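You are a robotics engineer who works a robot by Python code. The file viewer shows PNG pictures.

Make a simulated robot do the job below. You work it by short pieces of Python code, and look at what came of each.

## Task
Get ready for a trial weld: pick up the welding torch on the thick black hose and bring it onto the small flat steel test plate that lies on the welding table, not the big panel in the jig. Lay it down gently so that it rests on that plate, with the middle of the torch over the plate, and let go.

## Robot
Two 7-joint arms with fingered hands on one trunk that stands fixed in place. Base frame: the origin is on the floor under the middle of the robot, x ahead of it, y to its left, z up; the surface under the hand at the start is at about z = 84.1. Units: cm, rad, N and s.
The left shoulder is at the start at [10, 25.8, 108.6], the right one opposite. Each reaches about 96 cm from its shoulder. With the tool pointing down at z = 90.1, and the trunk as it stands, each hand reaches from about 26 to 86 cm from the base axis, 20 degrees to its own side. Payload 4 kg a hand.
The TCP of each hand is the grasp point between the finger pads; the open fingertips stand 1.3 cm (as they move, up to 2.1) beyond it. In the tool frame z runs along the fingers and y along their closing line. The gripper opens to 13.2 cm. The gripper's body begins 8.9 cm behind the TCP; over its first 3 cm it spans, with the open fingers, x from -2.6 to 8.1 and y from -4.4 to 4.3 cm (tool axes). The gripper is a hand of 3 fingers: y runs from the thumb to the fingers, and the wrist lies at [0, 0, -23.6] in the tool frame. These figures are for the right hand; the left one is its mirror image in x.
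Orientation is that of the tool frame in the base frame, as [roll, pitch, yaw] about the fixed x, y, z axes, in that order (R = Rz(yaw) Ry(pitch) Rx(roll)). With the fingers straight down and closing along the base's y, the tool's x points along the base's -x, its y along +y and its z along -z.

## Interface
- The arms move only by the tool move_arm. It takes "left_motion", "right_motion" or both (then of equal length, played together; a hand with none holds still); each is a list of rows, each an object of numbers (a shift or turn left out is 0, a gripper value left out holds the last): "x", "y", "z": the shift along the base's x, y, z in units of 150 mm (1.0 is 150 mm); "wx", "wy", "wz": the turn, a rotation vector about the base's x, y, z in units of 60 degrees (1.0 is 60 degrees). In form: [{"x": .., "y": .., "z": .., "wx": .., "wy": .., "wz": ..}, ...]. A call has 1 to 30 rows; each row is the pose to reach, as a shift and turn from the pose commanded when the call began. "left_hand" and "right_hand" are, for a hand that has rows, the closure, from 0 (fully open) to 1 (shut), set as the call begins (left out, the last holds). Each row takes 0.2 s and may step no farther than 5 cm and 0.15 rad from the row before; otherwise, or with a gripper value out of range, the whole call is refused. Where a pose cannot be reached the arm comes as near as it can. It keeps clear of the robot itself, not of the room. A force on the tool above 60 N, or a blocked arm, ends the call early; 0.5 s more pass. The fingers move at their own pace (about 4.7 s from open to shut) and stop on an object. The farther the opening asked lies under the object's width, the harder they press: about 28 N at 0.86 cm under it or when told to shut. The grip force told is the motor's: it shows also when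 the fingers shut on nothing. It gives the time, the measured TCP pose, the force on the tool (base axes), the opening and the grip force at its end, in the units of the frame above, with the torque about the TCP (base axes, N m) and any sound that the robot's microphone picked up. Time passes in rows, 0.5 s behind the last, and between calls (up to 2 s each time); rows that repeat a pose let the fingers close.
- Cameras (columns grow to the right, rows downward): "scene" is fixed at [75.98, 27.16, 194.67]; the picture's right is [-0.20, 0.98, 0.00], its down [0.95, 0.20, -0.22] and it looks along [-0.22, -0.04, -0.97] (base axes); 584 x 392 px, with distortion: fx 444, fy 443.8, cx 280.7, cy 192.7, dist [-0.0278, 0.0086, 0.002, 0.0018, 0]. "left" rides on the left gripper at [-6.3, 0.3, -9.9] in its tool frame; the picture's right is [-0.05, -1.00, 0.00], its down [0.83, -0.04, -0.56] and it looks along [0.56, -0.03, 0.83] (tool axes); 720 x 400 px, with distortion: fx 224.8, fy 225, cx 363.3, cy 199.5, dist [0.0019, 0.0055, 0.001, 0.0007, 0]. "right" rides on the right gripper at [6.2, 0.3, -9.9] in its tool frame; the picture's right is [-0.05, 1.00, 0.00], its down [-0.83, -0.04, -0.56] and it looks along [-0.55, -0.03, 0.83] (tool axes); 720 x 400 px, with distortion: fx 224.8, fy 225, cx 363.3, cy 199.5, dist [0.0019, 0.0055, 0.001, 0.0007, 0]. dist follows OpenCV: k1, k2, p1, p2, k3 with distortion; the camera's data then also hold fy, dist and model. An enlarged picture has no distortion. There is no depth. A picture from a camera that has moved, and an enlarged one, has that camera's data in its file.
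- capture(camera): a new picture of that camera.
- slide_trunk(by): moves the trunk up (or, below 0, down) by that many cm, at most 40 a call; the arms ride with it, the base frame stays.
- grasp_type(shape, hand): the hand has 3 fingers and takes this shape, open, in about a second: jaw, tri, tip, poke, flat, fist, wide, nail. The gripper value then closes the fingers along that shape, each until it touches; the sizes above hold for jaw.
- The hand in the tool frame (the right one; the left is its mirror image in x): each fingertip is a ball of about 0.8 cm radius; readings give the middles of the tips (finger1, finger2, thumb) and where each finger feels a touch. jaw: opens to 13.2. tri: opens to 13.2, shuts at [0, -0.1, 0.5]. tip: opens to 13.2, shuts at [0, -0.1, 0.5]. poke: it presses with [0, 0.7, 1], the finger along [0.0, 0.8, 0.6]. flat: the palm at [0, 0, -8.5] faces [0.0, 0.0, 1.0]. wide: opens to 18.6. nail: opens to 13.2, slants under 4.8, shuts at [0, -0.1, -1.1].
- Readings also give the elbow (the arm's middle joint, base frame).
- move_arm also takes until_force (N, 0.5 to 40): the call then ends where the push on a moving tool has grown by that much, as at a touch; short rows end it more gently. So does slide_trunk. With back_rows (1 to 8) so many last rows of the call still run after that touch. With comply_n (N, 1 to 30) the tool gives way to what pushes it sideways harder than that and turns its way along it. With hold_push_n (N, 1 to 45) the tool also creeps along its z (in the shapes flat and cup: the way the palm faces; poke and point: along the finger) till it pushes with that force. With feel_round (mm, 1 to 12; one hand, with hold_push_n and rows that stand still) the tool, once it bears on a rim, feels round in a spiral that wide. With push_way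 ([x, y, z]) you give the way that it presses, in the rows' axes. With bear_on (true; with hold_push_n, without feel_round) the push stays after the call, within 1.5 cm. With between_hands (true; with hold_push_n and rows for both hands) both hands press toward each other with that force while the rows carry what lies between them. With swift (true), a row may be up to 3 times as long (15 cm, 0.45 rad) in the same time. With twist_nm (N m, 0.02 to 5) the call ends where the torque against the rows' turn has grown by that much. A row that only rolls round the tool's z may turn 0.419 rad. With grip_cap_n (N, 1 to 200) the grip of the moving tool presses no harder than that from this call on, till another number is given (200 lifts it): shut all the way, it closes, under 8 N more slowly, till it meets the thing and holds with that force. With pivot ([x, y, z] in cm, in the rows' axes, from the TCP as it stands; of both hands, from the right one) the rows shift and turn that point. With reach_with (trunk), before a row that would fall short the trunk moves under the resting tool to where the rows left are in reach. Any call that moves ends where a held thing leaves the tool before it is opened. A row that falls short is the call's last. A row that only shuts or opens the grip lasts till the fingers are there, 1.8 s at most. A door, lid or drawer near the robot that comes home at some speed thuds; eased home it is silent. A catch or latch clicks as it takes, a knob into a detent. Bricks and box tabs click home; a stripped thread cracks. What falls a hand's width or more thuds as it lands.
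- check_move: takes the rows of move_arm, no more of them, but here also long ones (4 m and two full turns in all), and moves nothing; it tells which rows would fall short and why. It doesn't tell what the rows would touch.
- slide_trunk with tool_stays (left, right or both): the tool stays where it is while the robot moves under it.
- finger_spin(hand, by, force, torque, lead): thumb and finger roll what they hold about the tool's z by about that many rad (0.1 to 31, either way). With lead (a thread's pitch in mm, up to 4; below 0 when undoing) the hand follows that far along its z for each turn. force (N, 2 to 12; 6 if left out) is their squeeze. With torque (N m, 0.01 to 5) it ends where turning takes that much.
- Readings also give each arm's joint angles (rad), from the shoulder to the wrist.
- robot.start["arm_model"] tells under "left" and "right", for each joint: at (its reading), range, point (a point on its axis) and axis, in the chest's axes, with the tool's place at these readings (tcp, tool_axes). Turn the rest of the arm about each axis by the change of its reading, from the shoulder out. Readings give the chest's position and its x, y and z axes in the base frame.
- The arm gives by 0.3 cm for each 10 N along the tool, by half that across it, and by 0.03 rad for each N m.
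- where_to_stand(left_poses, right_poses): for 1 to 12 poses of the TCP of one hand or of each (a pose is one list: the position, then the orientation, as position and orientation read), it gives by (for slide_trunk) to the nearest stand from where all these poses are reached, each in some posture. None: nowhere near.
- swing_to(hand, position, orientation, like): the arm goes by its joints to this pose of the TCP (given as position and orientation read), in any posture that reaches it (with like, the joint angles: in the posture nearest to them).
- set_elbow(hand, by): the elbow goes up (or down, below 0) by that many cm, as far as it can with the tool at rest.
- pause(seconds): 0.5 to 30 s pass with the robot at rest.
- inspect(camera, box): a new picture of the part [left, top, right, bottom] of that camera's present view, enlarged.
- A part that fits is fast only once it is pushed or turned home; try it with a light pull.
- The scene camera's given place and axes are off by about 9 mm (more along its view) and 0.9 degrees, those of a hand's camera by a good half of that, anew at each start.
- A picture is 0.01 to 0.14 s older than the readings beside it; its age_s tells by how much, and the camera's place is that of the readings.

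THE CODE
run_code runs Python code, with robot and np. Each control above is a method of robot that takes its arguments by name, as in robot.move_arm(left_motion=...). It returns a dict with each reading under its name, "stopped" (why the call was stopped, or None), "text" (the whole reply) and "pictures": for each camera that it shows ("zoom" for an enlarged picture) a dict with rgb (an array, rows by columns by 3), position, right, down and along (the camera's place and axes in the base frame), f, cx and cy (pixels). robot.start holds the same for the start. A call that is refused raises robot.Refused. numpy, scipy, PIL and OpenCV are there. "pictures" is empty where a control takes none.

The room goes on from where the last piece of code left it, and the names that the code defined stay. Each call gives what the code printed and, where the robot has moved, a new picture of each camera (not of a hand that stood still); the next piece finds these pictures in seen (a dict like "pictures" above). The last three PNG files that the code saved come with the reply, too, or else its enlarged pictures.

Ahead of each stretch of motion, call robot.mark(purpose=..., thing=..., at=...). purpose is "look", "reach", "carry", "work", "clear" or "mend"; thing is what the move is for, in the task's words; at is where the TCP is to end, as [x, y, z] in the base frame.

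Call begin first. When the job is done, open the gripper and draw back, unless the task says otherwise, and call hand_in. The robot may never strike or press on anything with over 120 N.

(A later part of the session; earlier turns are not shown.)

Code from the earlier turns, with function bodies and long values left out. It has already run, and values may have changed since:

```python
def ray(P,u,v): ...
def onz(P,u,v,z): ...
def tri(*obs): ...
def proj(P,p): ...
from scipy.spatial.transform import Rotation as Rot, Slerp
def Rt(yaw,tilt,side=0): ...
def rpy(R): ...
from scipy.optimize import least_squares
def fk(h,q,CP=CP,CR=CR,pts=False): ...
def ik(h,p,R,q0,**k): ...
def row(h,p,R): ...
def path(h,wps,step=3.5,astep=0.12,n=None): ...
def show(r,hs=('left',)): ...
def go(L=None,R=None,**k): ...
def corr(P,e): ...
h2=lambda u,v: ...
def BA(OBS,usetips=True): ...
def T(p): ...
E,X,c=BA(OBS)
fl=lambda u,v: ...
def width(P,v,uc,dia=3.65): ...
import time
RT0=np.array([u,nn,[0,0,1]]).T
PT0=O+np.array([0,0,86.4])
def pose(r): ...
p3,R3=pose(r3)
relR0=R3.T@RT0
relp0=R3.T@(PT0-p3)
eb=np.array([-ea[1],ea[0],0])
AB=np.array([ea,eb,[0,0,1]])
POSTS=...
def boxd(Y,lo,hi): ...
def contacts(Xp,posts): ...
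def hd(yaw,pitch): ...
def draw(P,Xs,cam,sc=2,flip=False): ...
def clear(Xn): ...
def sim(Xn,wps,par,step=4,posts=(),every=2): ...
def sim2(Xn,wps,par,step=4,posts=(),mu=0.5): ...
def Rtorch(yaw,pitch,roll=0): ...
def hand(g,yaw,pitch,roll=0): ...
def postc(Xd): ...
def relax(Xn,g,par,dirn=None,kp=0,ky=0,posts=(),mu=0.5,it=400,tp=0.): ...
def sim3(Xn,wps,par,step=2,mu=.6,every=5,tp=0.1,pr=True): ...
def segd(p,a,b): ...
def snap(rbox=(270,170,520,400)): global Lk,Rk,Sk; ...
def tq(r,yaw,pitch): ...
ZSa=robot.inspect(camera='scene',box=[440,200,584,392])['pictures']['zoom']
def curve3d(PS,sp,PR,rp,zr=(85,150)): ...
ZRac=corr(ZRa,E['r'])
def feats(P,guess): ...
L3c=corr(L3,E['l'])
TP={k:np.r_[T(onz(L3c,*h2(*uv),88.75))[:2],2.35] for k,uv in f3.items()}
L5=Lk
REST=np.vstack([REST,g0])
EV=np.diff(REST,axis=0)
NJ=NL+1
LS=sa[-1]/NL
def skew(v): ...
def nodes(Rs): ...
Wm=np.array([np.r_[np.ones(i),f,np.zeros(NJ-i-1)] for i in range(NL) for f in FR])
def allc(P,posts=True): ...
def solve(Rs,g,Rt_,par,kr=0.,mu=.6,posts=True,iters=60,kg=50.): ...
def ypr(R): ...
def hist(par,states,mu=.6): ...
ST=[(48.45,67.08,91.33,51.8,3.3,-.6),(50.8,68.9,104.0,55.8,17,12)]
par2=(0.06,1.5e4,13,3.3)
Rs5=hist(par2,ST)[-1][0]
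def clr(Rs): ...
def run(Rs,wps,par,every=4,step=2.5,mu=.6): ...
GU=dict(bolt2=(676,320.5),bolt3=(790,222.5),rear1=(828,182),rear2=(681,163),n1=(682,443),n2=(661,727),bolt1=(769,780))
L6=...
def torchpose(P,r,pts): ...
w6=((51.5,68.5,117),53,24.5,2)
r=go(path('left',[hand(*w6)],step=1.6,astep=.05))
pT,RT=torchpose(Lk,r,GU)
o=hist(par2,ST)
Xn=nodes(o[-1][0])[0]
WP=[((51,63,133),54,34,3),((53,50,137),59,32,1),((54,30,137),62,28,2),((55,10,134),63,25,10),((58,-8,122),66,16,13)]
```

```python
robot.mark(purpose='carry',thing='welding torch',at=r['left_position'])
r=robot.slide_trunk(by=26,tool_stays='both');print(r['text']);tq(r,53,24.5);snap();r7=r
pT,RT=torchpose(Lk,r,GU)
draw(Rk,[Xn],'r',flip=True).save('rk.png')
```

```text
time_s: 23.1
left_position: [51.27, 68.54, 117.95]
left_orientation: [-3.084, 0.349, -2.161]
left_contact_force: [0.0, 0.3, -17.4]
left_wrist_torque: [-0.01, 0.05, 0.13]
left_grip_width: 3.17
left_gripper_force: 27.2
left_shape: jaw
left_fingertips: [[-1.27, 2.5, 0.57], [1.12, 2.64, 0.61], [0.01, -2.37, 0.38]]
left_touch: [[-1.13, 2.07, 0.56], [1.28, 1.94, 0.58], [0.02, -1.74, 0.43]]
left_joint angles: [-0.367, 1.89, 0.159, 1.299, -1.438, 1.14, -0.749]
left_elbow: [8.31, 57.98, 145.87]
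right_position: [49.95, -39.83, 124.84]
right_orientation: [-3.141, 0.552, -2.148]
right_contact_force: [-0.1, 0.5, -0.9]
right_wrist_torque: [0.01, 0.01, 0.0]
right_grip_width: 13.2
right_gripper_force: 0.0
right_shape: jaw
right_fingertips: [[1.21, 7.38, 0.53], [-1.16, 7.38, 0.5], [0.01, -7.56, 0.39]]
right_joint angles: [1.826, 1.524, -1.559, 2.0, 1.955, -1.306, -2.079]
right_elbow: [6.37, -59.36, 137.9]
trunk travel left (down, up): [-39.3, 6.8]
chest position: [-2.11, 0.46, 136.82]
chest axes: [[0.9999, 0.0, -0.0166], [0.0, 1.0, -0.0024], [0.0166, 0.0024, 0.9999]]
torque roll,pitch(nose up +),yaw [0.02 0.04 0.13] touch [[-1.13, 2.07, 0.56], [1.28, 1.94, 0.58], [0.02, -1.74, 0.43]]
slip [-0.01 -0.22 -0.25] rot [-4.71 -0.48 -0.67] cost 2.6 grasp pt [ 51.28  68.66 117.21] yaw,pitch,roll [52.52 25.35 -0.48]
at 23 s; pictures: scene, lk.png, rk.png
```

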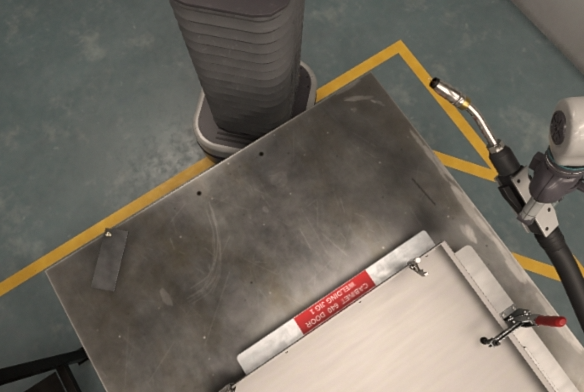

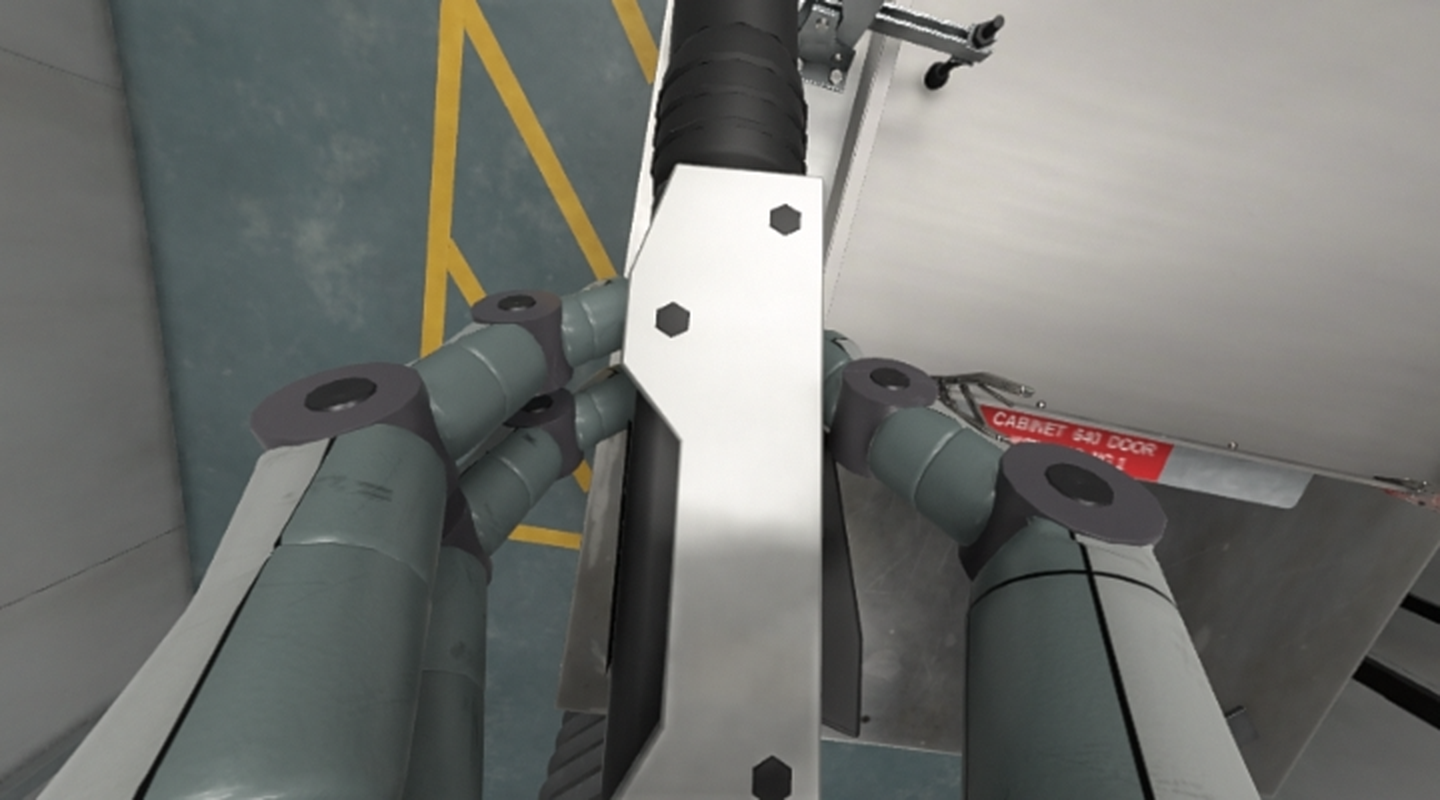

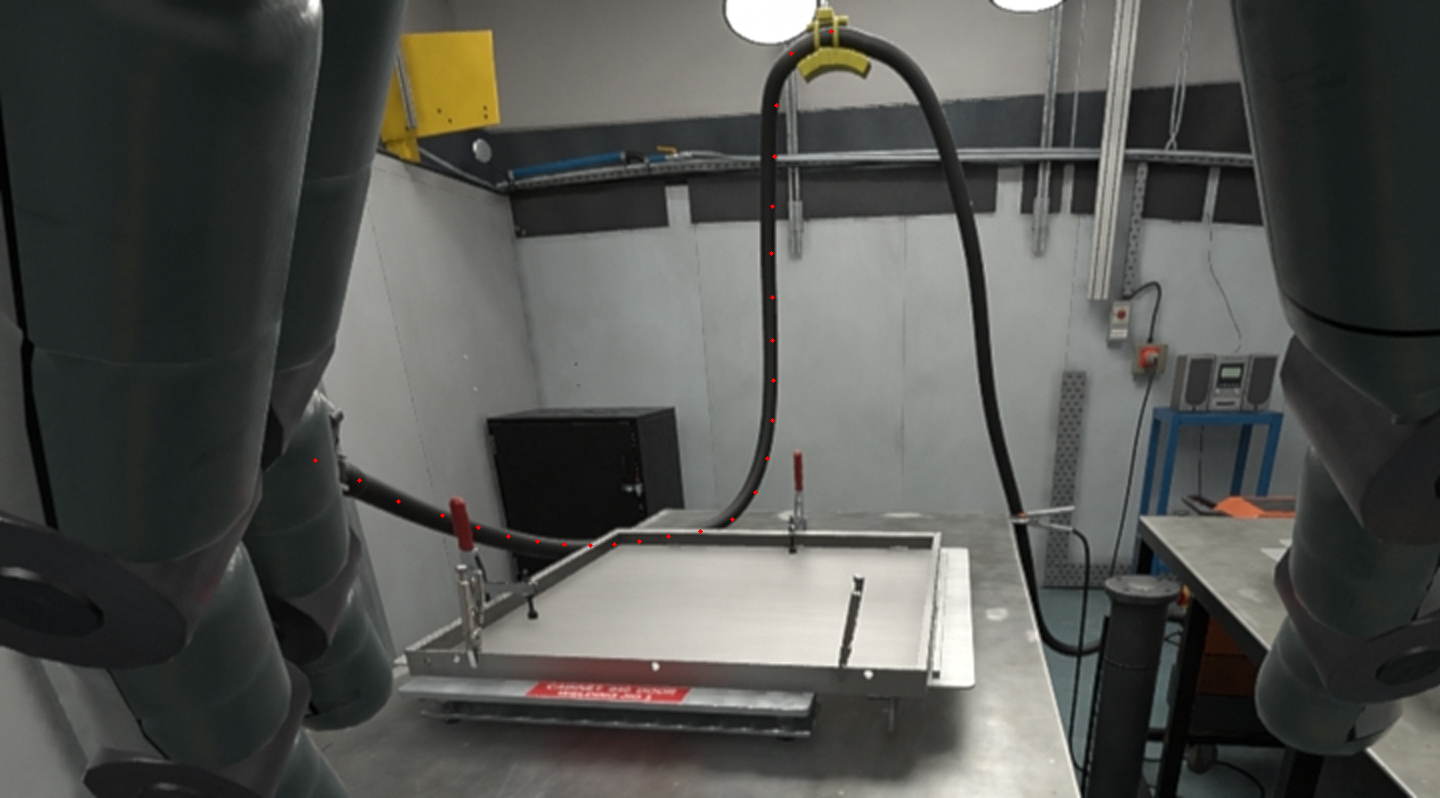

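```python
for pr_ in [(0.08,1.4e4,12.3,4.0),(0.09,1.4e4,11.8,4.8),(0.09,1.0e4,11.8,4.6)]:
    o=hist(pr_,ST);print(pr_,[(a[1].round(1),a[2]) for a in o])
print('meas: (.9,.3,-15.5) (-.085,.145,0); (-1.8,-1.75,-15.7) (.18,.23,-.2); (.15,.7,-17.6) (.03,.03,.11)')
par2=(0.085,1.3e4,12,4.5);Rs6=hist(par2,ST)[-1][0]
oD=run(Rs6,[(51,67,133),(51,58,141),(53,38,143),(54,15,140),(56,-5,130)],par2,every=3)
relR=relR0@Rot.from_rotvec(np.radians([-4.5,-.3,-.7])).as_matrix();relg=relp0+relR0@np.array([4,-.5,-.25])
def frommodel(o): return [hand(x[2],*x[3]) for x in o]
print(robot.check_move(left_motion=[row('left',*w) for w in frommodel(oD)[1::2]])['text'])
```

```text
(0.08, 14000.0, 12.3, 4.0) [(array([  2.3,   2.1, -16.3]), array([-0.22,  0.2 , -0.12])), (array([ -0.3,  -0.7, -16. ]), array([ 0.01,  0.2 , -0.34])), (array([  1.5,   1.3, -17.4]), array([-0.14,  0.02, -0.08]))]
(0.09, 14000.0, 11.8, 4.8) [(array([  2.6,   2.4, -16.2]), array([-0.21,  0.2 , -0.13])), (array([ -0.3,  -0.6, -16. ]), array([-0.  ,  0.21, -0.36])), (array([  1.9,   1.5, -17.5]), array([-0.16,  0.03, -0.1 ]))]
(0.09, 10000.0, 11.8, 4.6) [(array([  2.7,   2.6, -16. ]), array([-0.16,  0.16, -0.12])), (array([  0.1,  -0.3, -16. ]), array([-0.08,  0.21, -0.31])), (array([  2.3,   1.8, -17.5]), array([-0.19,  0.05, -0.15]))]
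meas: (.9,.3,-15.5) (-.085,.145,0); (-1.8,-1.75,-15.7) (.18,.23,-.2); (.15,.7,-17.6) (.03,.03,.11)
[ 51.  68. 124.] [  1.5   1.4 -17.5] [51. 32.  4.] red:2.2L pl1:23.5L pl2:66.1L far:35.9L spindle:14.6L low [129. 126.  86.]
[ 51.  67. 131.] [  1.4   1.1 -17.7] [49. 37.  6.] red:3.2U pl1:26.1U pl2:66.9L far:31.2L spindle:15.3U low [128. 121.  86.]
[ 51.  67. 133.] [  1.5   1.2 -17.9] [49. 39.  7.] red:3.8U pl1:26.9U pl2:67.0L far:29.6L spindle:15.7U low [127. 119.  86.]
[ 51.  63. 136.] [  1.8   2.  -18.5] [53. 39.  5.] red:3.8U pl1:26.2U pl2:65.7L far:27.4L spindle:15.6U low [124. 117.  86.]
[ 51.  58. 141.] [  2.4   2.9 -19.2] [56. 40.  2.] red:4.8U pl1:25.7U pl2:63.6L far:26.8L spindle:15.9U low [122. 116.  89.]
[ 52.  51. 142.] [  2.3   3.2 -19.1] [61. 38. -1.] red:4.0U pl1:22.9U pl2:59.9L far:26.9L spindle:14.5U low [119. 115.  90.]
[ 52.  45. 142.] [  2.6   3.2 -18.6] [59. 34. -1.] red:7.3R pl1:21.0U pl2:55.0L far:22.7L spindle:13.9U low [127. 112.  91.]
[ 53.  38. 143.] [  2.9   3.6 -18.7] [60. 34.  0.] red:9.7R pl1:18.9U pl2:50.4L far:19.4L spindle:12.9U low [125. 108.  92.]
[ 53.  31. 142.] [  2.7   3.5 -18.4] [61. 32.  2.] red:12.0R pl1:16.7U pl2:45.9L far:16.7L spindle:12.1U low [124. 104.  93.]
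[ 54.  24. 141.] [  2.7   3.6 -18.2] [63. 31.  3.] red:14.5R pl1:15.2U pl2:41.6L far:13.9L spindle:12.2U low [123. 101.  95.]
[ 54.  17. 140.] [  2.9   4.  -18.3] [63. 30.  7.] red:17.6R pl1:14.4U pl2:37.1L far:10.6L spindle:12.8R low [122.  96.  96.]
[ 54.  15. 140.] [  3.4   4.6 -18.7] [63. 30.  8.] red:19.2R pl1:14.8U pl2:35.4L far:9.3L spindle:13.6R low [122.  95.  96.]
[ 54.  11. 138.] [  3.3   4.5 -18.5] [63. 29. 12.] red:22.4R pl1:15.3R pl2:31.4L far:5.8L spindle:15.3R low [116.  88.  96.]
[ 55.   4. 134.] [  3.9   4.5 -18.3] [57. 29. 24.] red:32.5R pl1:21.2R pl2:22.6L far:-0.1R spindle:24.2R low [121.  77.  96.]
[ 56.  -3. 131.] [  4.4   5.6 -18.3] [59. 25. 23.] red:34.3R pl1:23.3R pl2:19.2L far:-0.0R spindle:25.8R low [120.  75.  97.]
[ 56.  -5. 130.] [  4.4   5.8 -18.2] [60. 24. 23.] red:34.8R pl1:24.1R pl2:18.2L far:-0.0R spindle:26.3R low [119.  74.  97.]
left hand would fall short: row 15, 16, 17, 18, 19, 20 (row 15: joint 2 at its end (1 is at the shoulder); short by 1.1 cm and 0.017 rad; another posture of the arm reaches the last pose; with reach_with the robot looks for a place from which the rows are in reach)
left fingertips at the last pose, as now bent (base frame): [[54.0, -3.3, 129.8], [53.5, -5.5, 129.0], [58.0, -5.7, 131.6]]
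at 23 s; pictures: scene
```

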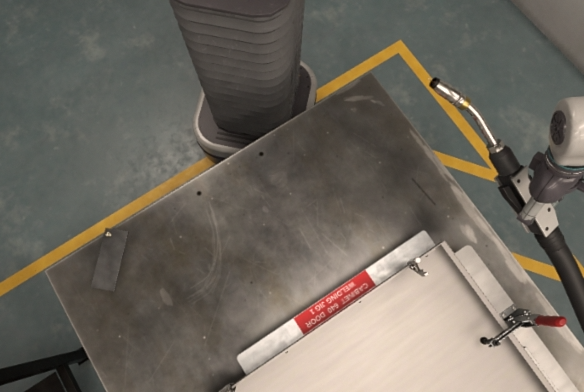

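```python
def after(r,yaw=None,pitch=None,rbox=(270,170,520,400)):
    global pT,RT,Rsk
    show(r);snap(rbox);pT,RT=torchpose(Lk,r,GU);e=ypr(RT);tq(r,e[0],e[1])
WPs=[((51,67,131),52,36,2),((51,59,140),56,39,1)]
L=path('left',[hand(*w) for w in WPs],step=2.0,astep=.05)
robot.mark(purpose='carry',thing='welding torch',at=list(map(float,L[-1][0])))
r=go(L);after(r);r8=r
ST+= [(51,67,131,52,36,2),tuple(np.r_[pT+RT@np.array([4,-.3,0]),ypr(RT)])];o=hist(par2,ST);print(o[-1][1:]);Xn=nodes(o[-1][0])[0]
draw(Sk,[Xn],'s').save('sk.png');draw(Rk,[Xn],'r',flip=True).save('rk.png');Rk8=Rk
print(robot.capture(camera='scene')['text'])
```

```text
t 26.9 stopped None
left position=[51.19, 59.03, 140.94] orientation=[-3.088, 0.105, -2.088] contact_force=[1.7, 1.8, -17.4] wrist_torque=[0.11, 0.06, 0.0] grip_width=3.07 gripper_force=27.9 joint angles=[-0.377, 2.215, 0.374, 1.023, -1.054, 1.672, -0.763]
slip [-0.03 -0.21 -0.13] rot [-4.4   0.9  -0.55] cost 3.0 grasp pt [ 51.14  59.07 140.27] yaw,pitch,roll [56.53 37.94  0.52]
torque roll,pitch(nose up +),yaw [-0.09 -0.06  0.07] touch [[-1.1, 2.03, 0.56], [1.15, 2.09, 0.63], [-0.04, -1.79, 0.41]]
(array([  1.61,   2.02, -18.78]), array([-0.18,  0.1 ,  0.01]))
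taken
at 27 s; pictures: scene, left, lk.png, sk.png, rk.png
```

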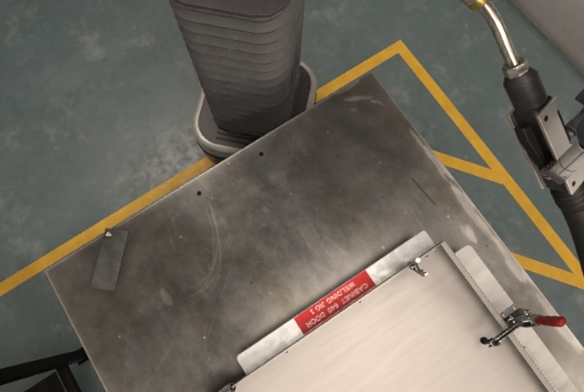

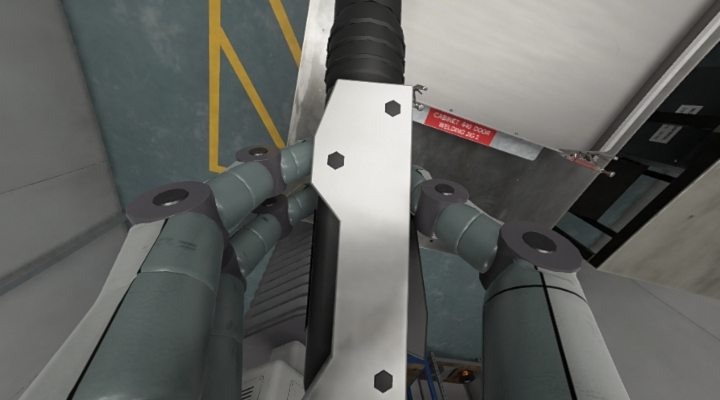

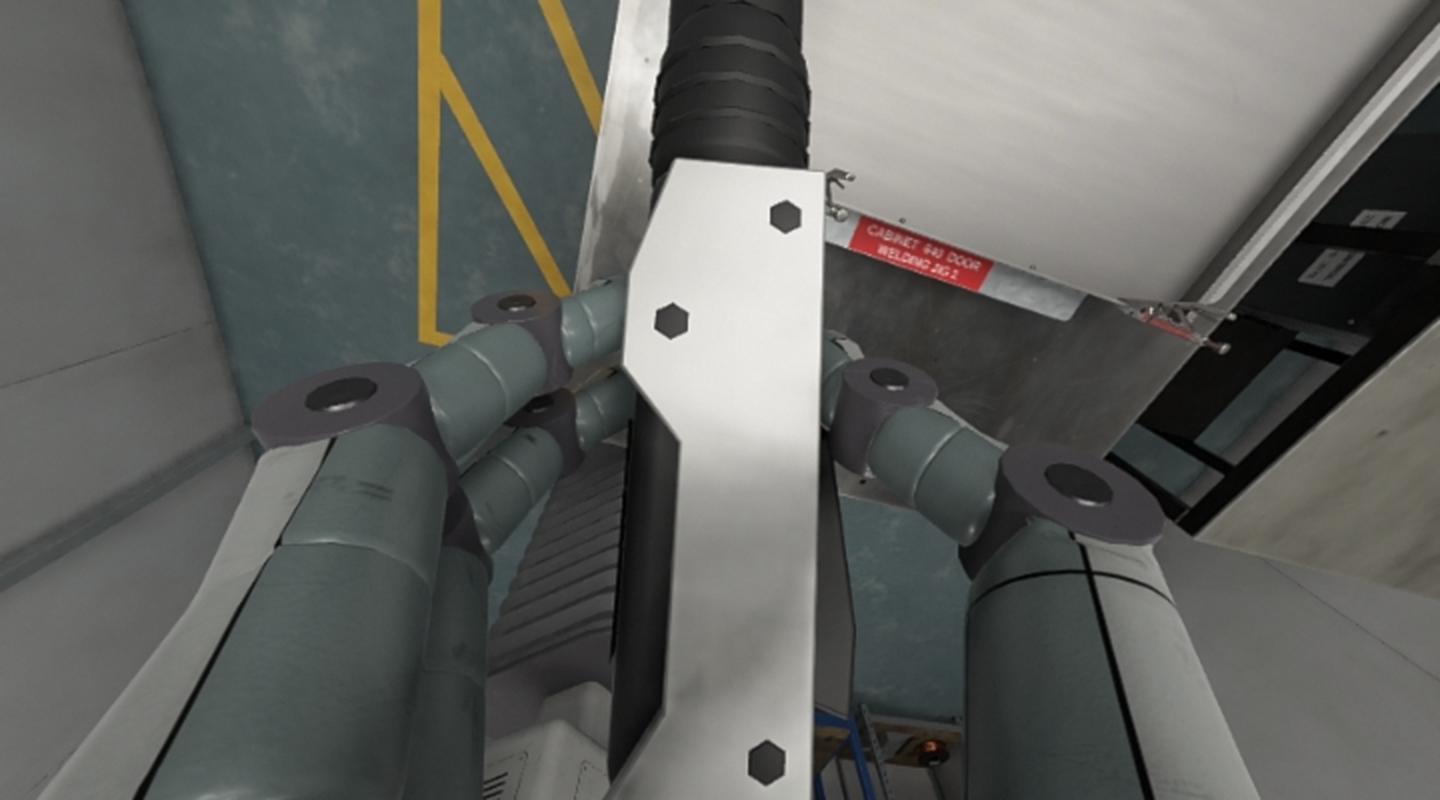

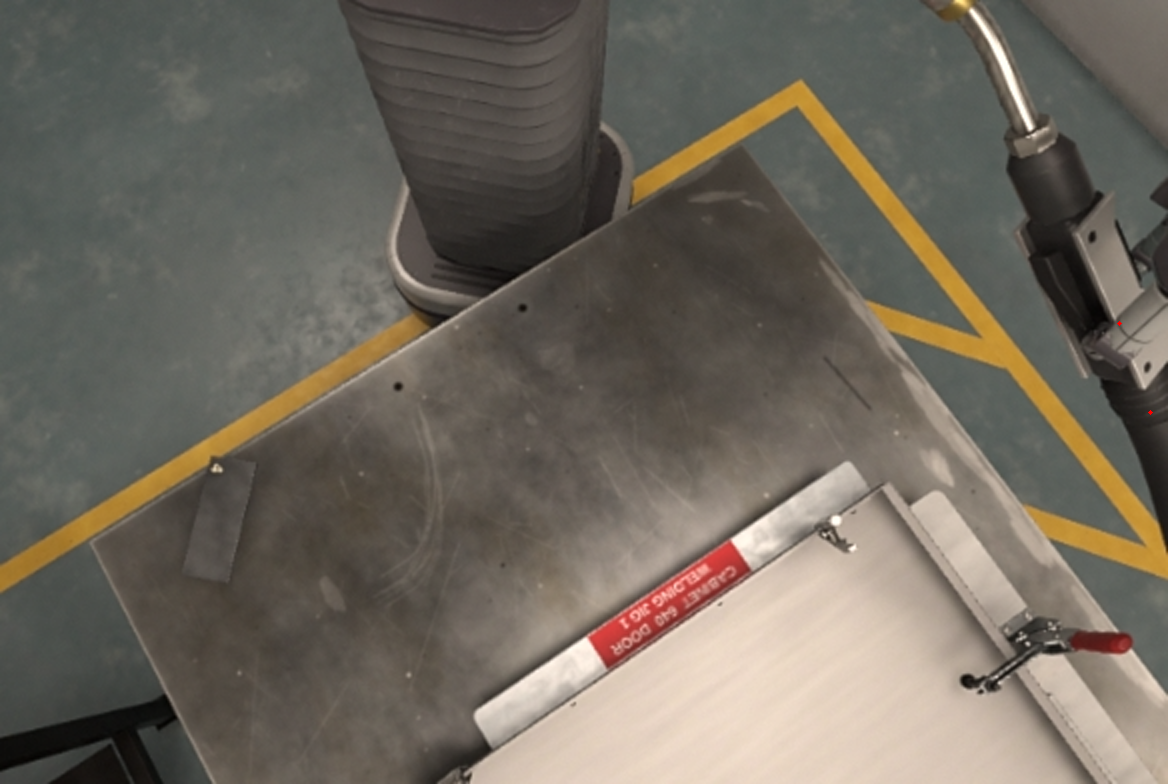

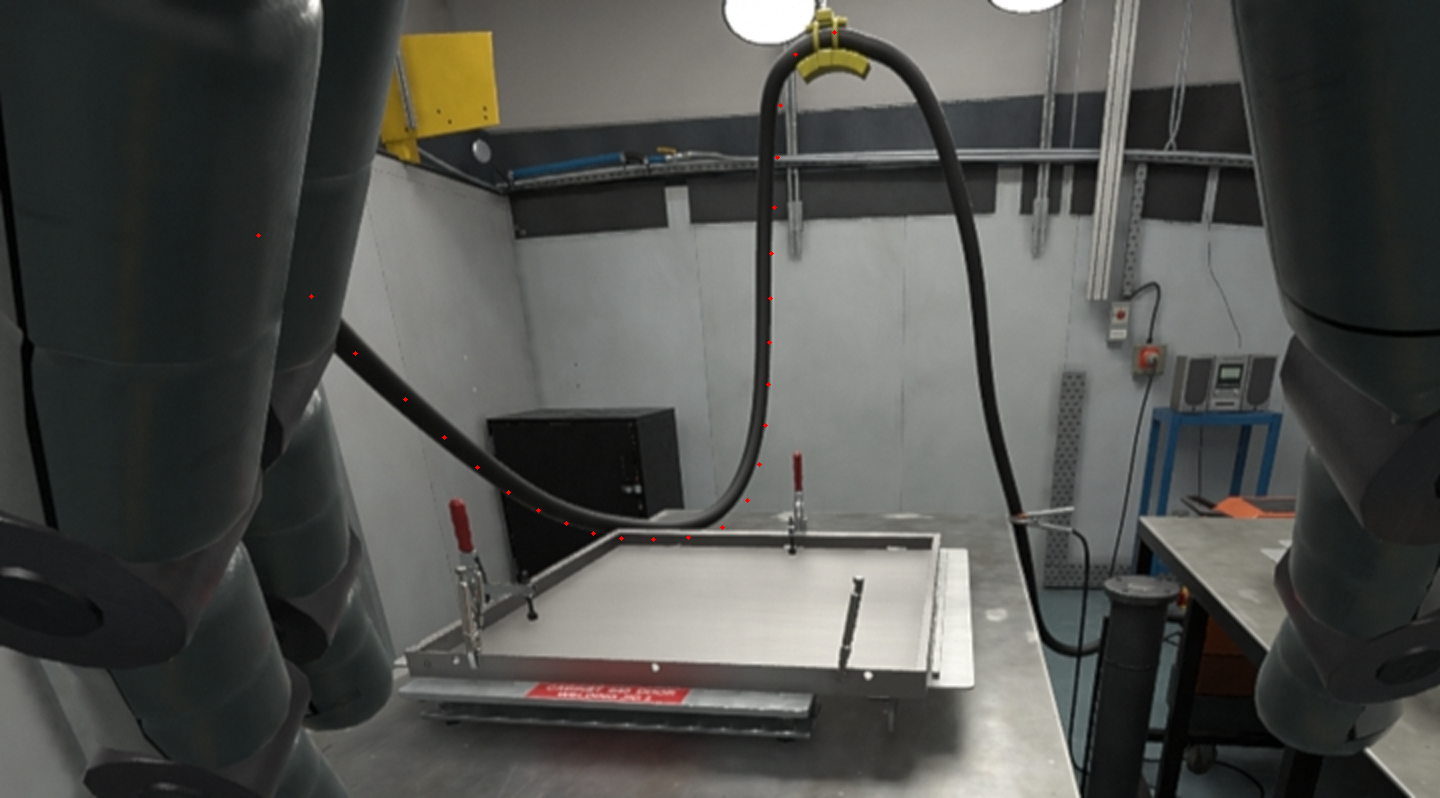

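```python
GU['bolt1']=(767,762);GU['n2']=(663,712)
pT,RT=torchpose(Lk,r,GU);ST[-1]=tuple(np.r_[pT+RT@np.array([4,-.3,0]),ypr(RT)])
res=[]
for pr_ in [(0.06,1.5e4,13,3.3),(0.07,2.2e4,12.5,4.3),(0.05,1e4,13.5,2.6)]:
    o=hist(pr_,ST);print(pr_,[(a[1].round(1),a[2]) for a in o]);res.append(nodes(o[-1][0])[0])
draw(Rk8,res,'r',flip=True).save('rk.png')
Zh=robot.inspect(camera='scene',box=[440,0,584,230])['pictures']['zoom'];draw(Zh,[pT+np.array([(0.1,1.57,2.35),(12.9,1.65,2.35),(12.9,-2.2,2.35),(0.1,1.57,-2.35),(12.9,1.65,-2.35),(19.3,-.3,0),(22.5,-.3,0)])@RT.T],'s').save('zh.png')
```

```text
slip [-0.15 -0.18 -0.28] rot [-3.45  2.92 -0.55] cost 3.0 grasp pt [ 51.18  59.05 140.09] yaw,pitch,roll [56.68 35.92  1.38]
(0.06, 15000.0, 13, 3.3) [(array([  1.7,   1.5, -16.2]), array([-0.17,  0.14, -0.1 ])), (array([ -0.4,  -0.7, -15.8]), array([ 0.13,  0.12, -0.33])), (array([  0.7,   0.7, -16.8]), array([-0.03, -0.04, -0.02])), (array([  0.9,   0.4, -17.1]), array([-0.07, -0.19, -0.16])), (array([  1.5,   1.6, -18.1]), array([-0.09,  0.01, -0.11]))]
(0.07, 22000.0, 12.5, 4.3) [(array([  1.8,   1.6, -16.2]), array([-0.19,  0.16, -0.12])), (array([ -0.5,  -0.9, -15.8]), array([ 0.26,  0.13, -0.48])), (array([  0.5,   0.5, -16.9]), array([ 0.02, -0.12, -0.01])), (array([  0.9,   0.3, -17.2]), array([-0.01, -0.34, -0.22])), (array([  1.4,   1.3, -18. ]), array([-0.03, -0.06, -0.18]))]
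(0.05, 10000.0, 13.5, 2.6) [(array([  1.5,   1.4, -16.1]), array([-0.12,  0.11, -0.08])), (array([ -0.3,  -0.5, -15.8]), array([ 0.06,  0.11, -0.23])), (array([  0.8,   0.7, -16.7]), array([-0.04, -0.02, -0.03])), (array([  0.8,   0.4, -16.9]), array([-0.07, -0.09, -0.09])), (array([  1.3,   1.4, -17.8]), array([-0.12,  0.05, -0.06]))]
at 27 s; pictures: rk.png, zh.png
```

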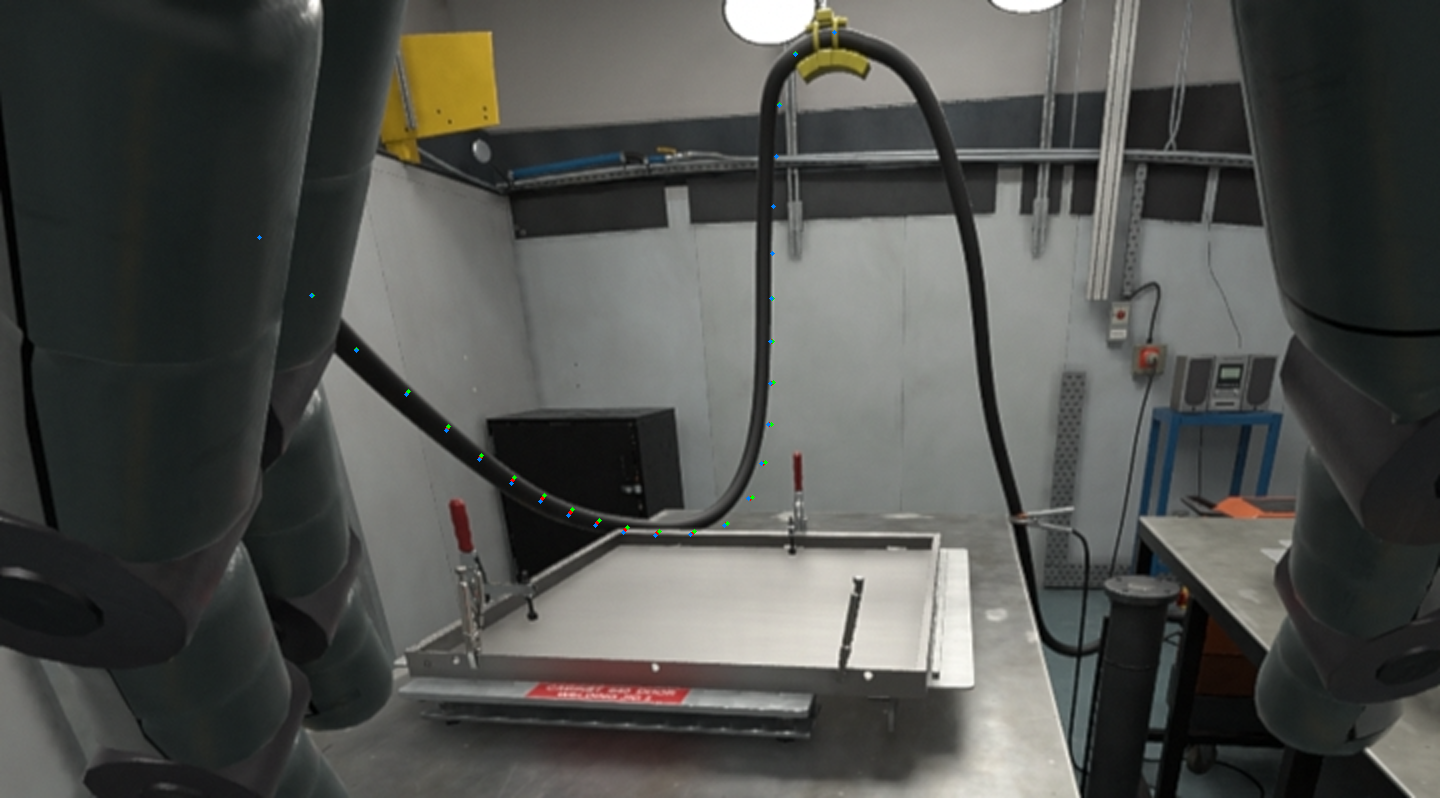

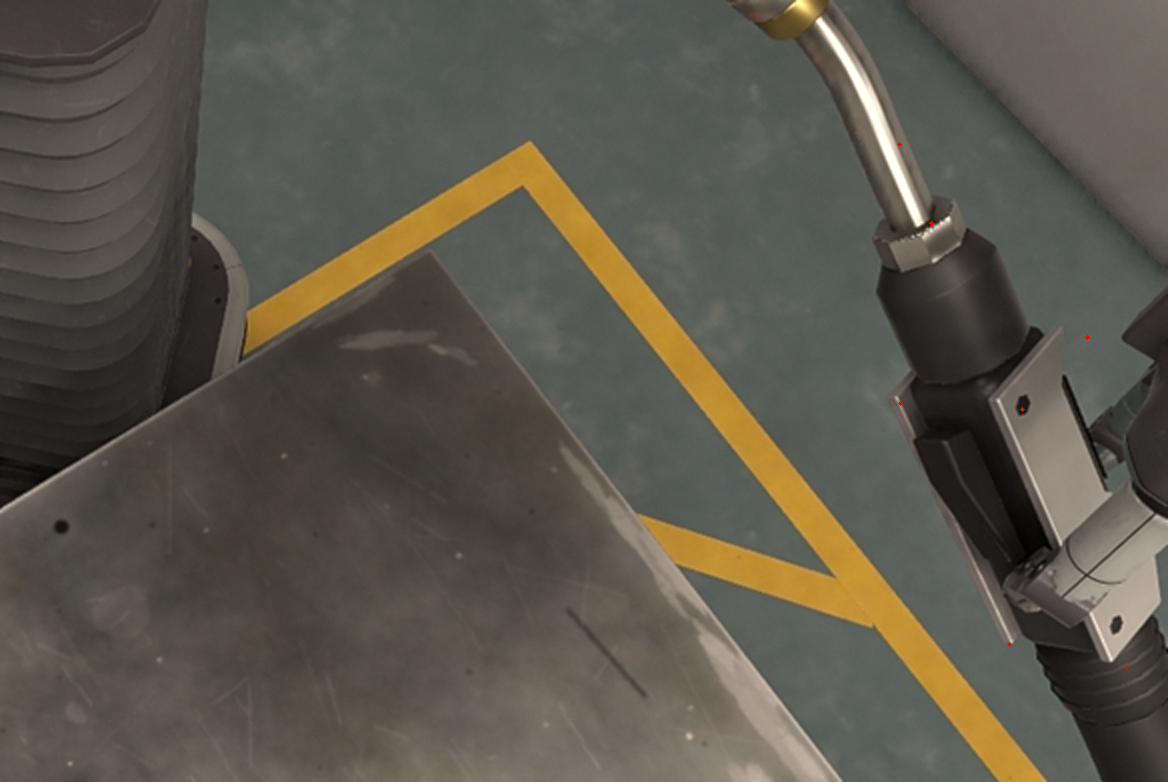

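```python
par2=(0.06,1.5e4,13,3.3)
PC=np.mean([X[k] for k in ('p1','p2','p3','p4')],0);pyaw=np.radians(3.1);PA=np.array([[np.cos(pyaw),np.sin(pyaw),0],[-np.sin(pyaw),np.cos(pyaw),0],[0,0,1]]);print(PC)
TC=np.array([(s,n,-2.1,0) for s in np.linspace(0,12.9,9) for n in (-2.1,1.6)]+[(-2,-.3,0,2.1),(14,-.3,0,1.8),(15.5,-.3,0,1.8),(17,-.3,0,1.8),(23,-.3,0,.65),(28,1,0,.9),(34,3.1,0,.8)])
TCv=(TC[:,:3]-[4,-.3,0])@RT0.T
def tcont(P):
    d1,n1=boxd(P@AB.T,(35.3,-79.7,60),(220,19.7,84.1));d2,n2=boxd((P-PC*[1,1,0])@PA.T,(-7.5,-3,60),(7.5,3,84.65));n2=n2@AB.T@PA
    return np.c_[d1,d2]-TC[:,3:],np.stack([n1,n2],1)
def solve(Rs,g,Rt_,par,kr=0.,mu=.6,posts=True,iters=80,kg=50.,mut=.5):
    w,EI,Wt,dc=par[:4];k=EI/LS;kc=4.;kt=40.;e0=Rs.apply(EV);P0=REST[0]+Wm@e0;fn=kc*np.maximum(-allc(P0,posts)[0],0).sum(1)
    T0=REST[0]+e0.sum(0)+Rs[-1].apply(TCv);ft=kt*np.maximum(-tcont(T0)[0],0).sum(1)
    Rg=Rot.from_matrix(Rt_@RT0.T) if Rt_ is not None else None;kg=np.ones(3)*kg
    def ev(Rs,H=False):
        e=Rs.apply(EV);P=REST[0]+Wm@e;Rp=Rot.concatenate([Rot.identity(),Rs[:-1]]);th=(Rs*Rp.inv()).as_rotvec();pe=REST[0]+e.sum(0)
        D,Nn=allc(P,posts);pz=np.maximum(-D,0);dP=P-P0;s=np.sqrt((dP**2).sum(1)+.001)
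        tv=Rs[-1].apply(TCv);Dt,Nt=tcont(pe+tv);pt=np.maximum(-Dt,0);dT=(pe+tv-T0)*[1,1,0];st=np.sqrt((dT**2).sum(1)+.0001)
        En=.5*k*(th**2).sum()+w*LS/4*P[:,2].sum()+Wt*(pe[2]+e[-1,2]*dc/8.5)+.5*kc*(pz**2).sum()+mu*fn@s+.5*(kg*(pe-g)**2).sum()+.5*kt*(pt**2).sum()+mut*ft@st
        er=(Rs[-1]*Rg.inv()).as_rotvec() if Rg is not None else np.zeros(3);En+=.5*(kr*er)@er
        if not H: return En
        GP=-(kc*pz[:,:,None]*Nn).sum(1)+(mu*fn/s)[:,None]*dP;GP[:,2]+=w*LS/4
        Ge=Wm.T@GP+kg*(pe-g);Ge[:,2]+=Wt;Ge[-1,2]+=Wt*dc/8.5
        Gr=np.cross(e,Ge)+k*th;Gr[:-1]-=k*th[1:];Gr[-1]+=kr*er
        HP=kc*np.einsum('pc,pci,pcj->pij',(D<0.02)*1.,Nn,Nn)+(mu*fn/s)[:,None,None]*np.eye(3)
        He=np.einsum('pa,pb,pij->aibj',Wm,Wm,HP,optimize=True)+np.diag(kg)[None,:,None,:];J=-skew(e)
        Hr=np.einsum('aik,aibj,bjl->akbl',J,He,J,optimize=True).reshape(3*NJ,3*NJ)
        JT=np.tile(J.transpose(1,0,2).reshape(3,-1),(len(TC),1,1));JT[:,:,-3:]-=skew(tv)
        GT=-(kt*pt[:,:,None]*Nt).sum(1)+(mut*ft/st)[:,None]*dT;HT=kt*np.einsum('pc,pci,pcj->pij',(Dt<0.01)*1.,Nt,Nt)+(mut*ft/st)[:,None,None]*np.diag([1,1,0.])
        Hr+=np.einsum('pia,pij,pjb->ab',JT,HT,JT,optimize=True);Hr[-3:,-3:]+=np.diag(kr*np.ones(3))
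        Lm=2*np.eye(NJ)-np.eye(NJ,k=1)-np.eye(NJ,k=-1);Lm[-1,-1]=1
        return En,Gr.ravel()+np.einsum('pia,pi->a',JT,GT),Hr+k*np.kron(Lm,np.eye(3))+40*np.eye(3*NJ),kg*(pe-g),kr*er/100
    for it in range(iters):
        En,Gr,H,F,tau=ev(Rs,True);dx=-np.linalg.solve(H,Gr)
        if -dx@Gr<1e-5: break
        a=min(1,.15/np.abs(dx).max())
        for _ in range(10):
            R2=Rot.from_rotvec(a*dx.reshape(-1,3))*Rs
            if ev(R2)<En: break
            a*=.5
        Rs=R2
    En,Gr,H,F,tau=ev(Rs,True)
    return Rs,F,tau
def release(Rs,par,mut=.5,hold=None):
    g=nodes(Rs)[0][-1];Rt_=Rs[-1].as_matrix()@RT0
    for _ in range(3): Rs,F,tau=solve(Rs,g,Rt_,par,kr=np.array([0,0,2e4]),kg=np.array([50,50,0.]),mut=mut)
    for _ in range(6): Rs,F,tau=solve(Rs,g,None,par,kg=0.,mut=mut,iters=200)
    g2=nodes(Rs)[0][-1];D=tcont(g2+Rs[-1].apply(TCv))[0]
    print('released',g2,ypr(Rs[-1].as_matrix()@RT0),'N table/plate',40*np.maximum(-D,0).sum(0),clr(Rs));return Rs
Rs8=hist(par2,ST)[-1][0]
t0=time.time()
oE=run(Rs8,[(53,38,141),(54,22,138),(55,22,110),(56,22,88.5)],par2,every=4);RsE=release(oE[-1][0],par2);print(time.time()-t0)
oF=run(RsE,[(56,21,95),(76,-8,92),(76.5,-8.5,88.5)],par2);release(oF[-1][0],par2)
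oG=run(RsE,[(56,15,120),(62,-15,138),(72,-35,132),(80,-20,100),(81,-11,87.5)],par2);release(oG[-1][0],par2)
```

```text
[ 75.06 -16.04  84.61]
[ 52.  50. 140.] [  1.9   2.2 -17.9] [57. 33. -0.] red:7.0U pl1:22.7U pl2:58.0L far:23.9L spindle:15.4U low [123. 113.  91.]
[ 53.  40. 141.] [  1.6   1.9 -17.4] [60. 32.  0.] red:9.0R pl1:19.2U pl2:51.8L far:19.8L spindle:13.4U low [127. 109.  92.]
[ 53.  38. 141.] [  2.2   2.7 -17.9] [60. 31.  1.] red:10.0R pl1:18.8U pl2:50.3L far:19.1L spindle:13.4U low [127. 108.  92.]
[ 53.  31. 140.] [  2.6   3.3 -18. ] [61. 29.  1.] red:12.2R pl1:16.7U pl2:45.8L far:16.9L spindle:12.8U low [125. 105.  93.]
[ 54.  22. 138.] [  2.4   3.3 -17.6] [63. 27.  2.] red:15.2R pl1:15.0U pl2:40.2L far:13.5L spindle:12.8U low [123. 101.  95.]
[ 54.  22. 129.] [  0.4   0.6 -15.7] [65. 21.  1.] red:14.3R pl1:10.7U pl2:38.3L far:14.3L spindle:10.2U low [126. 102.  94.]
[ 55.  22. 119.] [ -1.2  -1.8 -14.7] [67. 14. -1.] red:13.5R pl1:6.8U pl2:36.9L far:15.4L spindle:7.8U low [127. 104.  93.]
[ 55.  22. 110.] [ -1.6  -2.6 -14.5] [67.  7. -2.] red:13.6R pl1:4.6R pl2:35.6L far:16.8L spindle:6.1R low [128. 106.  92.]
[ 55.  22. 100.] [  0.   -0.3 -14.8] [65. -0. -4.] red:14.8R pl1:5.7R pl2:34.5L far:18.7L spindle:6.2R low [129. 108.  92.]
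[56. 22. 91.] [  2.8   4.4 -11.6] [ 64. -12.  -7.] red:15.7R pl1:6.5R pl2:33.8L far:19.4L spindle:7.0R low [128. 109.  92.]
[56. 22. 88.] [5.1 8.1 2.1] [ 63. -13.  -6.] red:16.1R pl1:6.9R pl2:33.5L far:19.6L spindle:7.4R low [60. 31. 91.]
released [56.21 22.24 88.8 ] [ 62.78 -12.79  -5.74] N table/plate [6.28 0.  ] red:15.9R pl1:6.9R pl2:33.4L far:19.4L spindle:7.2R low [60. 31. 91.]
2.932138681411743
[56. 21. 95.] [  5.1   8.7 -14.7] [64. -3. -6.] red:16.2R pl1:7.1R pl2:33.2L far:19.7L spindle:7.5R low [128. 109.  92.]
[57. 19. 95.] [  6.6  12.  -14. ] [65. -4. -6.] red:17.3R pl1:8.7R pl2:31.4L far:19.7L spindle:8.6R low [128. 109.  92.]
[63. 11. 94.] [  8.2  17.8 -12.6] [69. -5. -3.] red:21.2R pl1:14.5R pl2:24.4L far:18.6L spindle:12.7R low [119. 104.  92.]
[68.  4. 93.] [  6.8  18.5 -12.2] [73. -6. -2.] red:24.6R pl1:19.4R pl2:18.1L far:16.5L spindle:16.2R low [118. 100.  92.]
[73. -4. 92.] [  5.4  18.2 -11.8] [77. -7. -1.] red:27.9R pl1:24.0R pl2:12.1L far:13.4L spindle:19.7R low [117.  95.  93.]
[76. -8. 92.] [  4.5  16.6 -11.9] [78. -8. -0.] red:29.6R pl1:26.4R pl2:9.3L far:11.3L spindle:21.5R low [115.  91.  93.]
[76. -8. 88.] [ 5.  17.5 -5.2] [ 78. -12.  -1.] red:30.2R pl1:27.1R pl2:8.6L far:11.0L spindle:22.2R low [78.  1. 91.]
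released [76.76 -7.81 88.27] [ 78.19 -10.1    0.12] N table/plate [0.   8.72] red:29.6R pl1:26.9R pl2:8.5L far:10.5L spindle:21.6R low [79.  1. 90.]
[56. 20. 98.] [  7.   10.7 -15.7] [62.  0. -5.] red:17.1R pl1:8.1R pl2:32.1L far:19.8L spindle:8.4R low [128. 109.  92.]
[ 56.  18. 108.] [  7.5  11.5 -17.6] [63.  9.  1.] red:17.8R pl1:9.1R pl2:31.0L far:18.0L spindle:9.1R low [120. 104.  91.]
[ 56.  16. 118.] [  5.5   8.5 -18.3] [64. 16.  4.] red:18.2R pl1:10.0R pl2:30.7L far:15.5L spindle:10.0R low [118. 101.  92.]
[ 56.  15. 120.] [  8.1  12.3 -19.9] [63. 17.  4.] red:19.2R pl1:11.2R pl2:30.3L far:15.4L spindle:11.3R low [118. 100.  92.]
[ 57.   9. 124.] [  4.4   7.2 -18. ] [66. 17.  4.] red:20.6R pl1:13.6R pl2:28.5L far:12.3L spindle:13.3R low [122.  98.  95.]
[ 59.   1. 128.] [  2.9   4.5 -17.3] [66. 21. 12.] red:27.6R pl1:19.2R pl2:23.3L far:2.1L spindle:19.6R low [119.  85.  96.]
[ 60.  -7. 133.] [  3.5   5.7 -17.7] [67. 21. 13.] red:31.0R pl1:23.8R pl2:20.8L far:-0.3L spindle:23.5R low [117.  79.  99.]
[ 62. -15. 138.] [  3.7   6.1 -17.8] [67. 22. 16.] red:36.5R pl1:29.2R pl2:18.2U far:-0.1R spindle:29.4R low [124.  75. 103.]
[ 66. -23. 136.] [  4.    7.  -17.7] [68. 19. 21.] red:43.6R pl1:35.6R pl2:12.7U far:5.9R spindle:36.2R low [122.  65. 104.]
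[ 70. -31. 133.] [  4.3   8.2 -17.4] [69. 16. 24.] red:48.5R pl1:40.4R pl2:10.2U far:10.0U spindle:41.2R low [123.  60. 106.]
[ 72. -35. 132.] [  4.5   8.9 -17.3] [70. 15. 25.] red:51.0R pl1:42.8R pl2:9.8U far:12.1U spindle:43.8R low [124.  58. 107.]
[ 73. -33. 128.] [  4.2   8.5 -17.1] [70. 14. 25.] red:50.5R pl1:42.4R pl2:7.1U far:10.4R spindle:42.7R low [125.  60. 105.]
[ 75. -29. 119.] [  3.8   7.7 -16.6] [70. 12. 25.] red:49.7R pl1:41.9R pl2:1.4U far:8.1R spindle:41.2R low [126.  63. 101.]
[ 77. -25. 111.] [  2.3   6.5 -15.6] [75.  8. 20.] red:45.7R pl1:38.5R pl2:-0.4L far:4.8R spindle:37.0R low [125.  69.  97.]
[ 79. -21. 102.] [  1.5   5.  -15.2] [76.  5. 22.] red:44.8R pl1:38.1R pl2:-0.3L far:4.2R spindle:36.2R low [120.  68.  94.]
[ 80. -20. 100.] [  0.6   1.9 -14.8] [76.  5. 22.] red:44.1R pl1:37.6R pl2:-0.0L far:4.0R spindle:35.5R low [120.  69.  94.]
[ 80. -16.  95.] [ -1.3  -2.7 -13.9] [80. -3. 20.] red:41.3R pl1:34.5R pl2:2.6L far:3.6R spindle:32.7R low [122.  73.  94.]
[ 81. -11.  88.] [-2.5 -6.4  5.5] [82. -9. 11.] red:38.9R pl1:32.0R pl2:4.6L far:1.8R spindle:30.3R low [82. -2. 89.]
released [ 80.81 -11.21  88.17] [ 82.14 -10.35  13.19] N table/plate [2.57 8.11] red:39.3R pl1:32.2R pl2:4.6L far:1.4R spindle:30.6R low [82. -2. 90.]
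at 27 s; pictures: none, as the robot has not moved
```

```python
relR=relR0@Rot.from_rotvec(np.radians([-3.5,2.5,-.6])).as_matrix();relg=relp0+relR0@np.array([3.87,-.5,-.27])
tail=[((53,15,137),62,27,3),((56,8,125),65,18,3),((58,10,105),68,3,0),((58,11,89),68,-11,0)]
for head in ([((53,38,141),60,31,1)],
             [((42,55,140),52,32,1),((42,35,140),56,29,1)],
             [((36,58,137),48,30,1),((42,35,140),56,29,1)],
             [((32,58,136),46,28,1),((40,35,139),55,28,1)],
             [((36,50,135),50,28,1),((38,30,135),55,25,1)],
             [((28,52,134),47,25,1),((36,30,135),55,25,1)]):
    L=path('left',[hand(*w) for w in head+tail],n=30)
    print(head[0][0],robot.check_move(left_motion=[row('left',*w) for w in L])['text'].split('\n')[0])
CP2=np.array(r['chest position']);CR2=np.array(r['chest axes']).T;print(CP2,r['left_elbow'])
```

```text
(53, 38, 141) left hand would fall short: row 14, 15, 16, 17, 18, 19, 20, 21, 22, 23, 24, 25, 26, 27, 28, 29, 30 (row 14: joint 2 at its end (1 is at the shoulder); short by 2.2 cm and 0.017 rad; another posture of the arm reaches the last pose; with reach_with the robot looks for a place from which the rows are in reach)
(42, 55, 140) left hand would fall short: row 15, 16, 17, 18, 19, 20, 21, 22, 23, 24, 25, 26, 27, 28, 29, 30 (row 15: joint 2 at its end (1 is at the shoulder); short by 1.5 cm and 0.0 rad; another posture of the arm reaches the last pose; with reach_with the robot looks for a place from which the rows are in reach)
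(36, 58, 137) left hand would fall short: row 16, 17, 18, 19, 20, 21, 22, 23, 24, 25, 26, 27, 28, 29, 30 (row 16: joint 2 at its end (1 is at the shoulder); short by 1.4 cm and 0.017 rad; another posture of the arm reaches the last pose; with reach_with the robot looks for a place from which the rows are in reach)
(32, 58, 136) left hand would fall short: row 17, 18, 19, 20, 21, 22, 23, 24, 25, 26, 27, 28, 29, 30 (row 17: joint 2 at its end (1 is at the shoulder); short by 3.1 cm and 0.017 rad; another posture of the arm reaches the last pose; with reach_with the robot looks for a place from which the rows are in reach)
(36, 50, 135) left hand would fall short: row 16, 17, 18, 19, 20, 21, 22, 23, 24, 25, 26, 27, 28, 29, 30 (row 16: joint 2 at its end (1 is at the shoulder); short by 2.0 cm and 0.0 rad; another posture of the arm reaches the last pose; with reach_with the robot looks for a place from which the rows are in reach)
(28, 52, 134) left hand would fall short: row 17, 18, 19, 20, 21, 22, 23, 24, 25, 26, 27, 28, 29, 30 (row 17: joint 2 at its end (1 is at the shoulder); short by 2.1 cm and 0.017 rad; another posture of the arm reaches the last pose; with reach_with the robot looks for a place from which the rows are in reach)
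[ -2.08   0.22 136.81] [12.23, 52.13, 155.4]
at 27 s; pictures: scene
```

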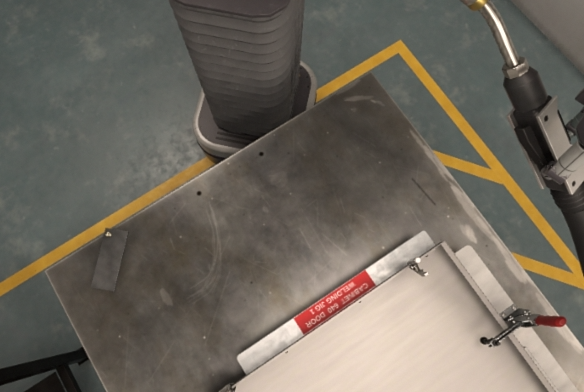

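```python
print('pliers 2nd handle',tri((ZRac,*fl(572,380)),(corr(ZSa,E['s']),*h2(505,298))))
q8=np.array(r['left_joint angles'])
for nm,kw in (('up',dict(CP=CP2,CR=CR2)),('start',{})):
    for g in [(52,30),(52,26),(52,22),(56,26),(56,22),(56,18),(60,22),(60,18),(58,12)]:
        q=q8.copy()
        for w in [((53,38,141),60,31,1),((53,26,130),62,22,1),((*g,110),64,8,0),((*g,89),64,-12,0)]: q,e=ik('left',*hand(*w),q,**kw)
        print(nm,g,q,round(e,1))
for g in [(52,30),(54,26),(56,22)]:
    L=path('left',[hand(*w) for w in [((53,38,141),60,31,1),((*g,132),62,24,1),((*g,110),64,8,0),((*g,89),64,-12,0)]],n=30)
    print(g,robot.check_move(left_motion=[row('left',*w) for w in L])['text'].split('\n')[0])
```

```text
pliers 2nd handle (array([ 64.4 ,  55.21, 103.97]), [0.15, 0.15])
up (52, 30) [-1.15  2.57  0.55  1.88 -2.15  1.18  1.02] 13.3
up (52, 26) [-1.15  2.57  0.6   1.91 -2.13  1.19  1.01] 15.1
up (52, 22) [-1.15  2.57  0.65  1.93 -2.11  1.2   1.01] 17.1
up (56, 26) [-1.15  2.57  0.61  1.84 -2.12  1.15  0.95] 16.0
up (56, 22) [-1.15  2.57  0.66  1.86 -2.11  1.16  0.95] 18.0
up (56, 18) [-1.15  2.57  0.7   1.88 -2.09  1.17  0.94] 20.0
up (60, 22) [-1.15  2.57  0.66  1.8  -2.1   1.11  0.89] 19.0
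up (60, 18) [-1.15  2.57  0.7   1.82 -2.08  1.12  0.88] 21.1
up (58, 12) [-1.15  2.57  0.76  1.88 -2.06  1.15  0.91] 23.8
start (52, 30) [-0.67  2.57  0.86  2.11 -1.89  1.77  0.95] 0.0
start (52, 26) [-0.89  2.57  1.11  2.06 -1.97  1.96  0.93] 0.0
start (52, 22) [-0.98  2.57  1.23  2.05 -2.    2.01  0.91] 2.2
start (56, 26) [-0.94  2.57  1.15  1.94 -2.04  1.95  0.83] 0.0
start (56, 22) [-1.04  2.57  1.29  1.94 -2.09  2.01  0.8 ] 2.1
start (56, 18) [-1.1   2.57  1.37  1.95 -2.11  2.01  0.79] 4.9
start (60, 22) [-1.13  2.57  1.37  1.84 -2.19  2.01  0.68] 2.2
start (60, 18) [-1.15  2.57  1.43  1.86 -2.2   2.01  0.68] 5.1
start (58, 12) [-1.15  2.57  1.47  1.94 -2.15  2.01  0.73] 9.5
(52, 30) left hand would fall short: row 23, 24, 25, 26, 27, 28, 29, 30 (row 23: joint 1, 2 at its end (1 is at the shoulder); short by 3.1 cm and 0.052 rad; another posture of the arm reaches the last pose; with reach_with the robot looks for a place from which the rows are in reach)
(54, 26) left hand would fall short: row 21, 22, 23, 24, 25, 26, 27, 28, 29, 30 (row 21: joint 1, 2 at its end (1 is at the shoulder); short by 0.9 cm and 0.017 rad; another posture of the arm reaches the last pose; with reach_with the robot looks for a place from which the rows are in reach)
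(56, 22) left hand would fall short: row 20, 21, 22, 23, 24, 25, 26, 27, 28, 29, 30 (row 20: joint 1, 2 at its end (1 is at the shoulder); short by 4.0 cm and 0.052 rad; another posture of the arm reaches the last pose; with reach_with the robot looks for a place from which the rows are in reach)
at 27 s; pictures: scene
```

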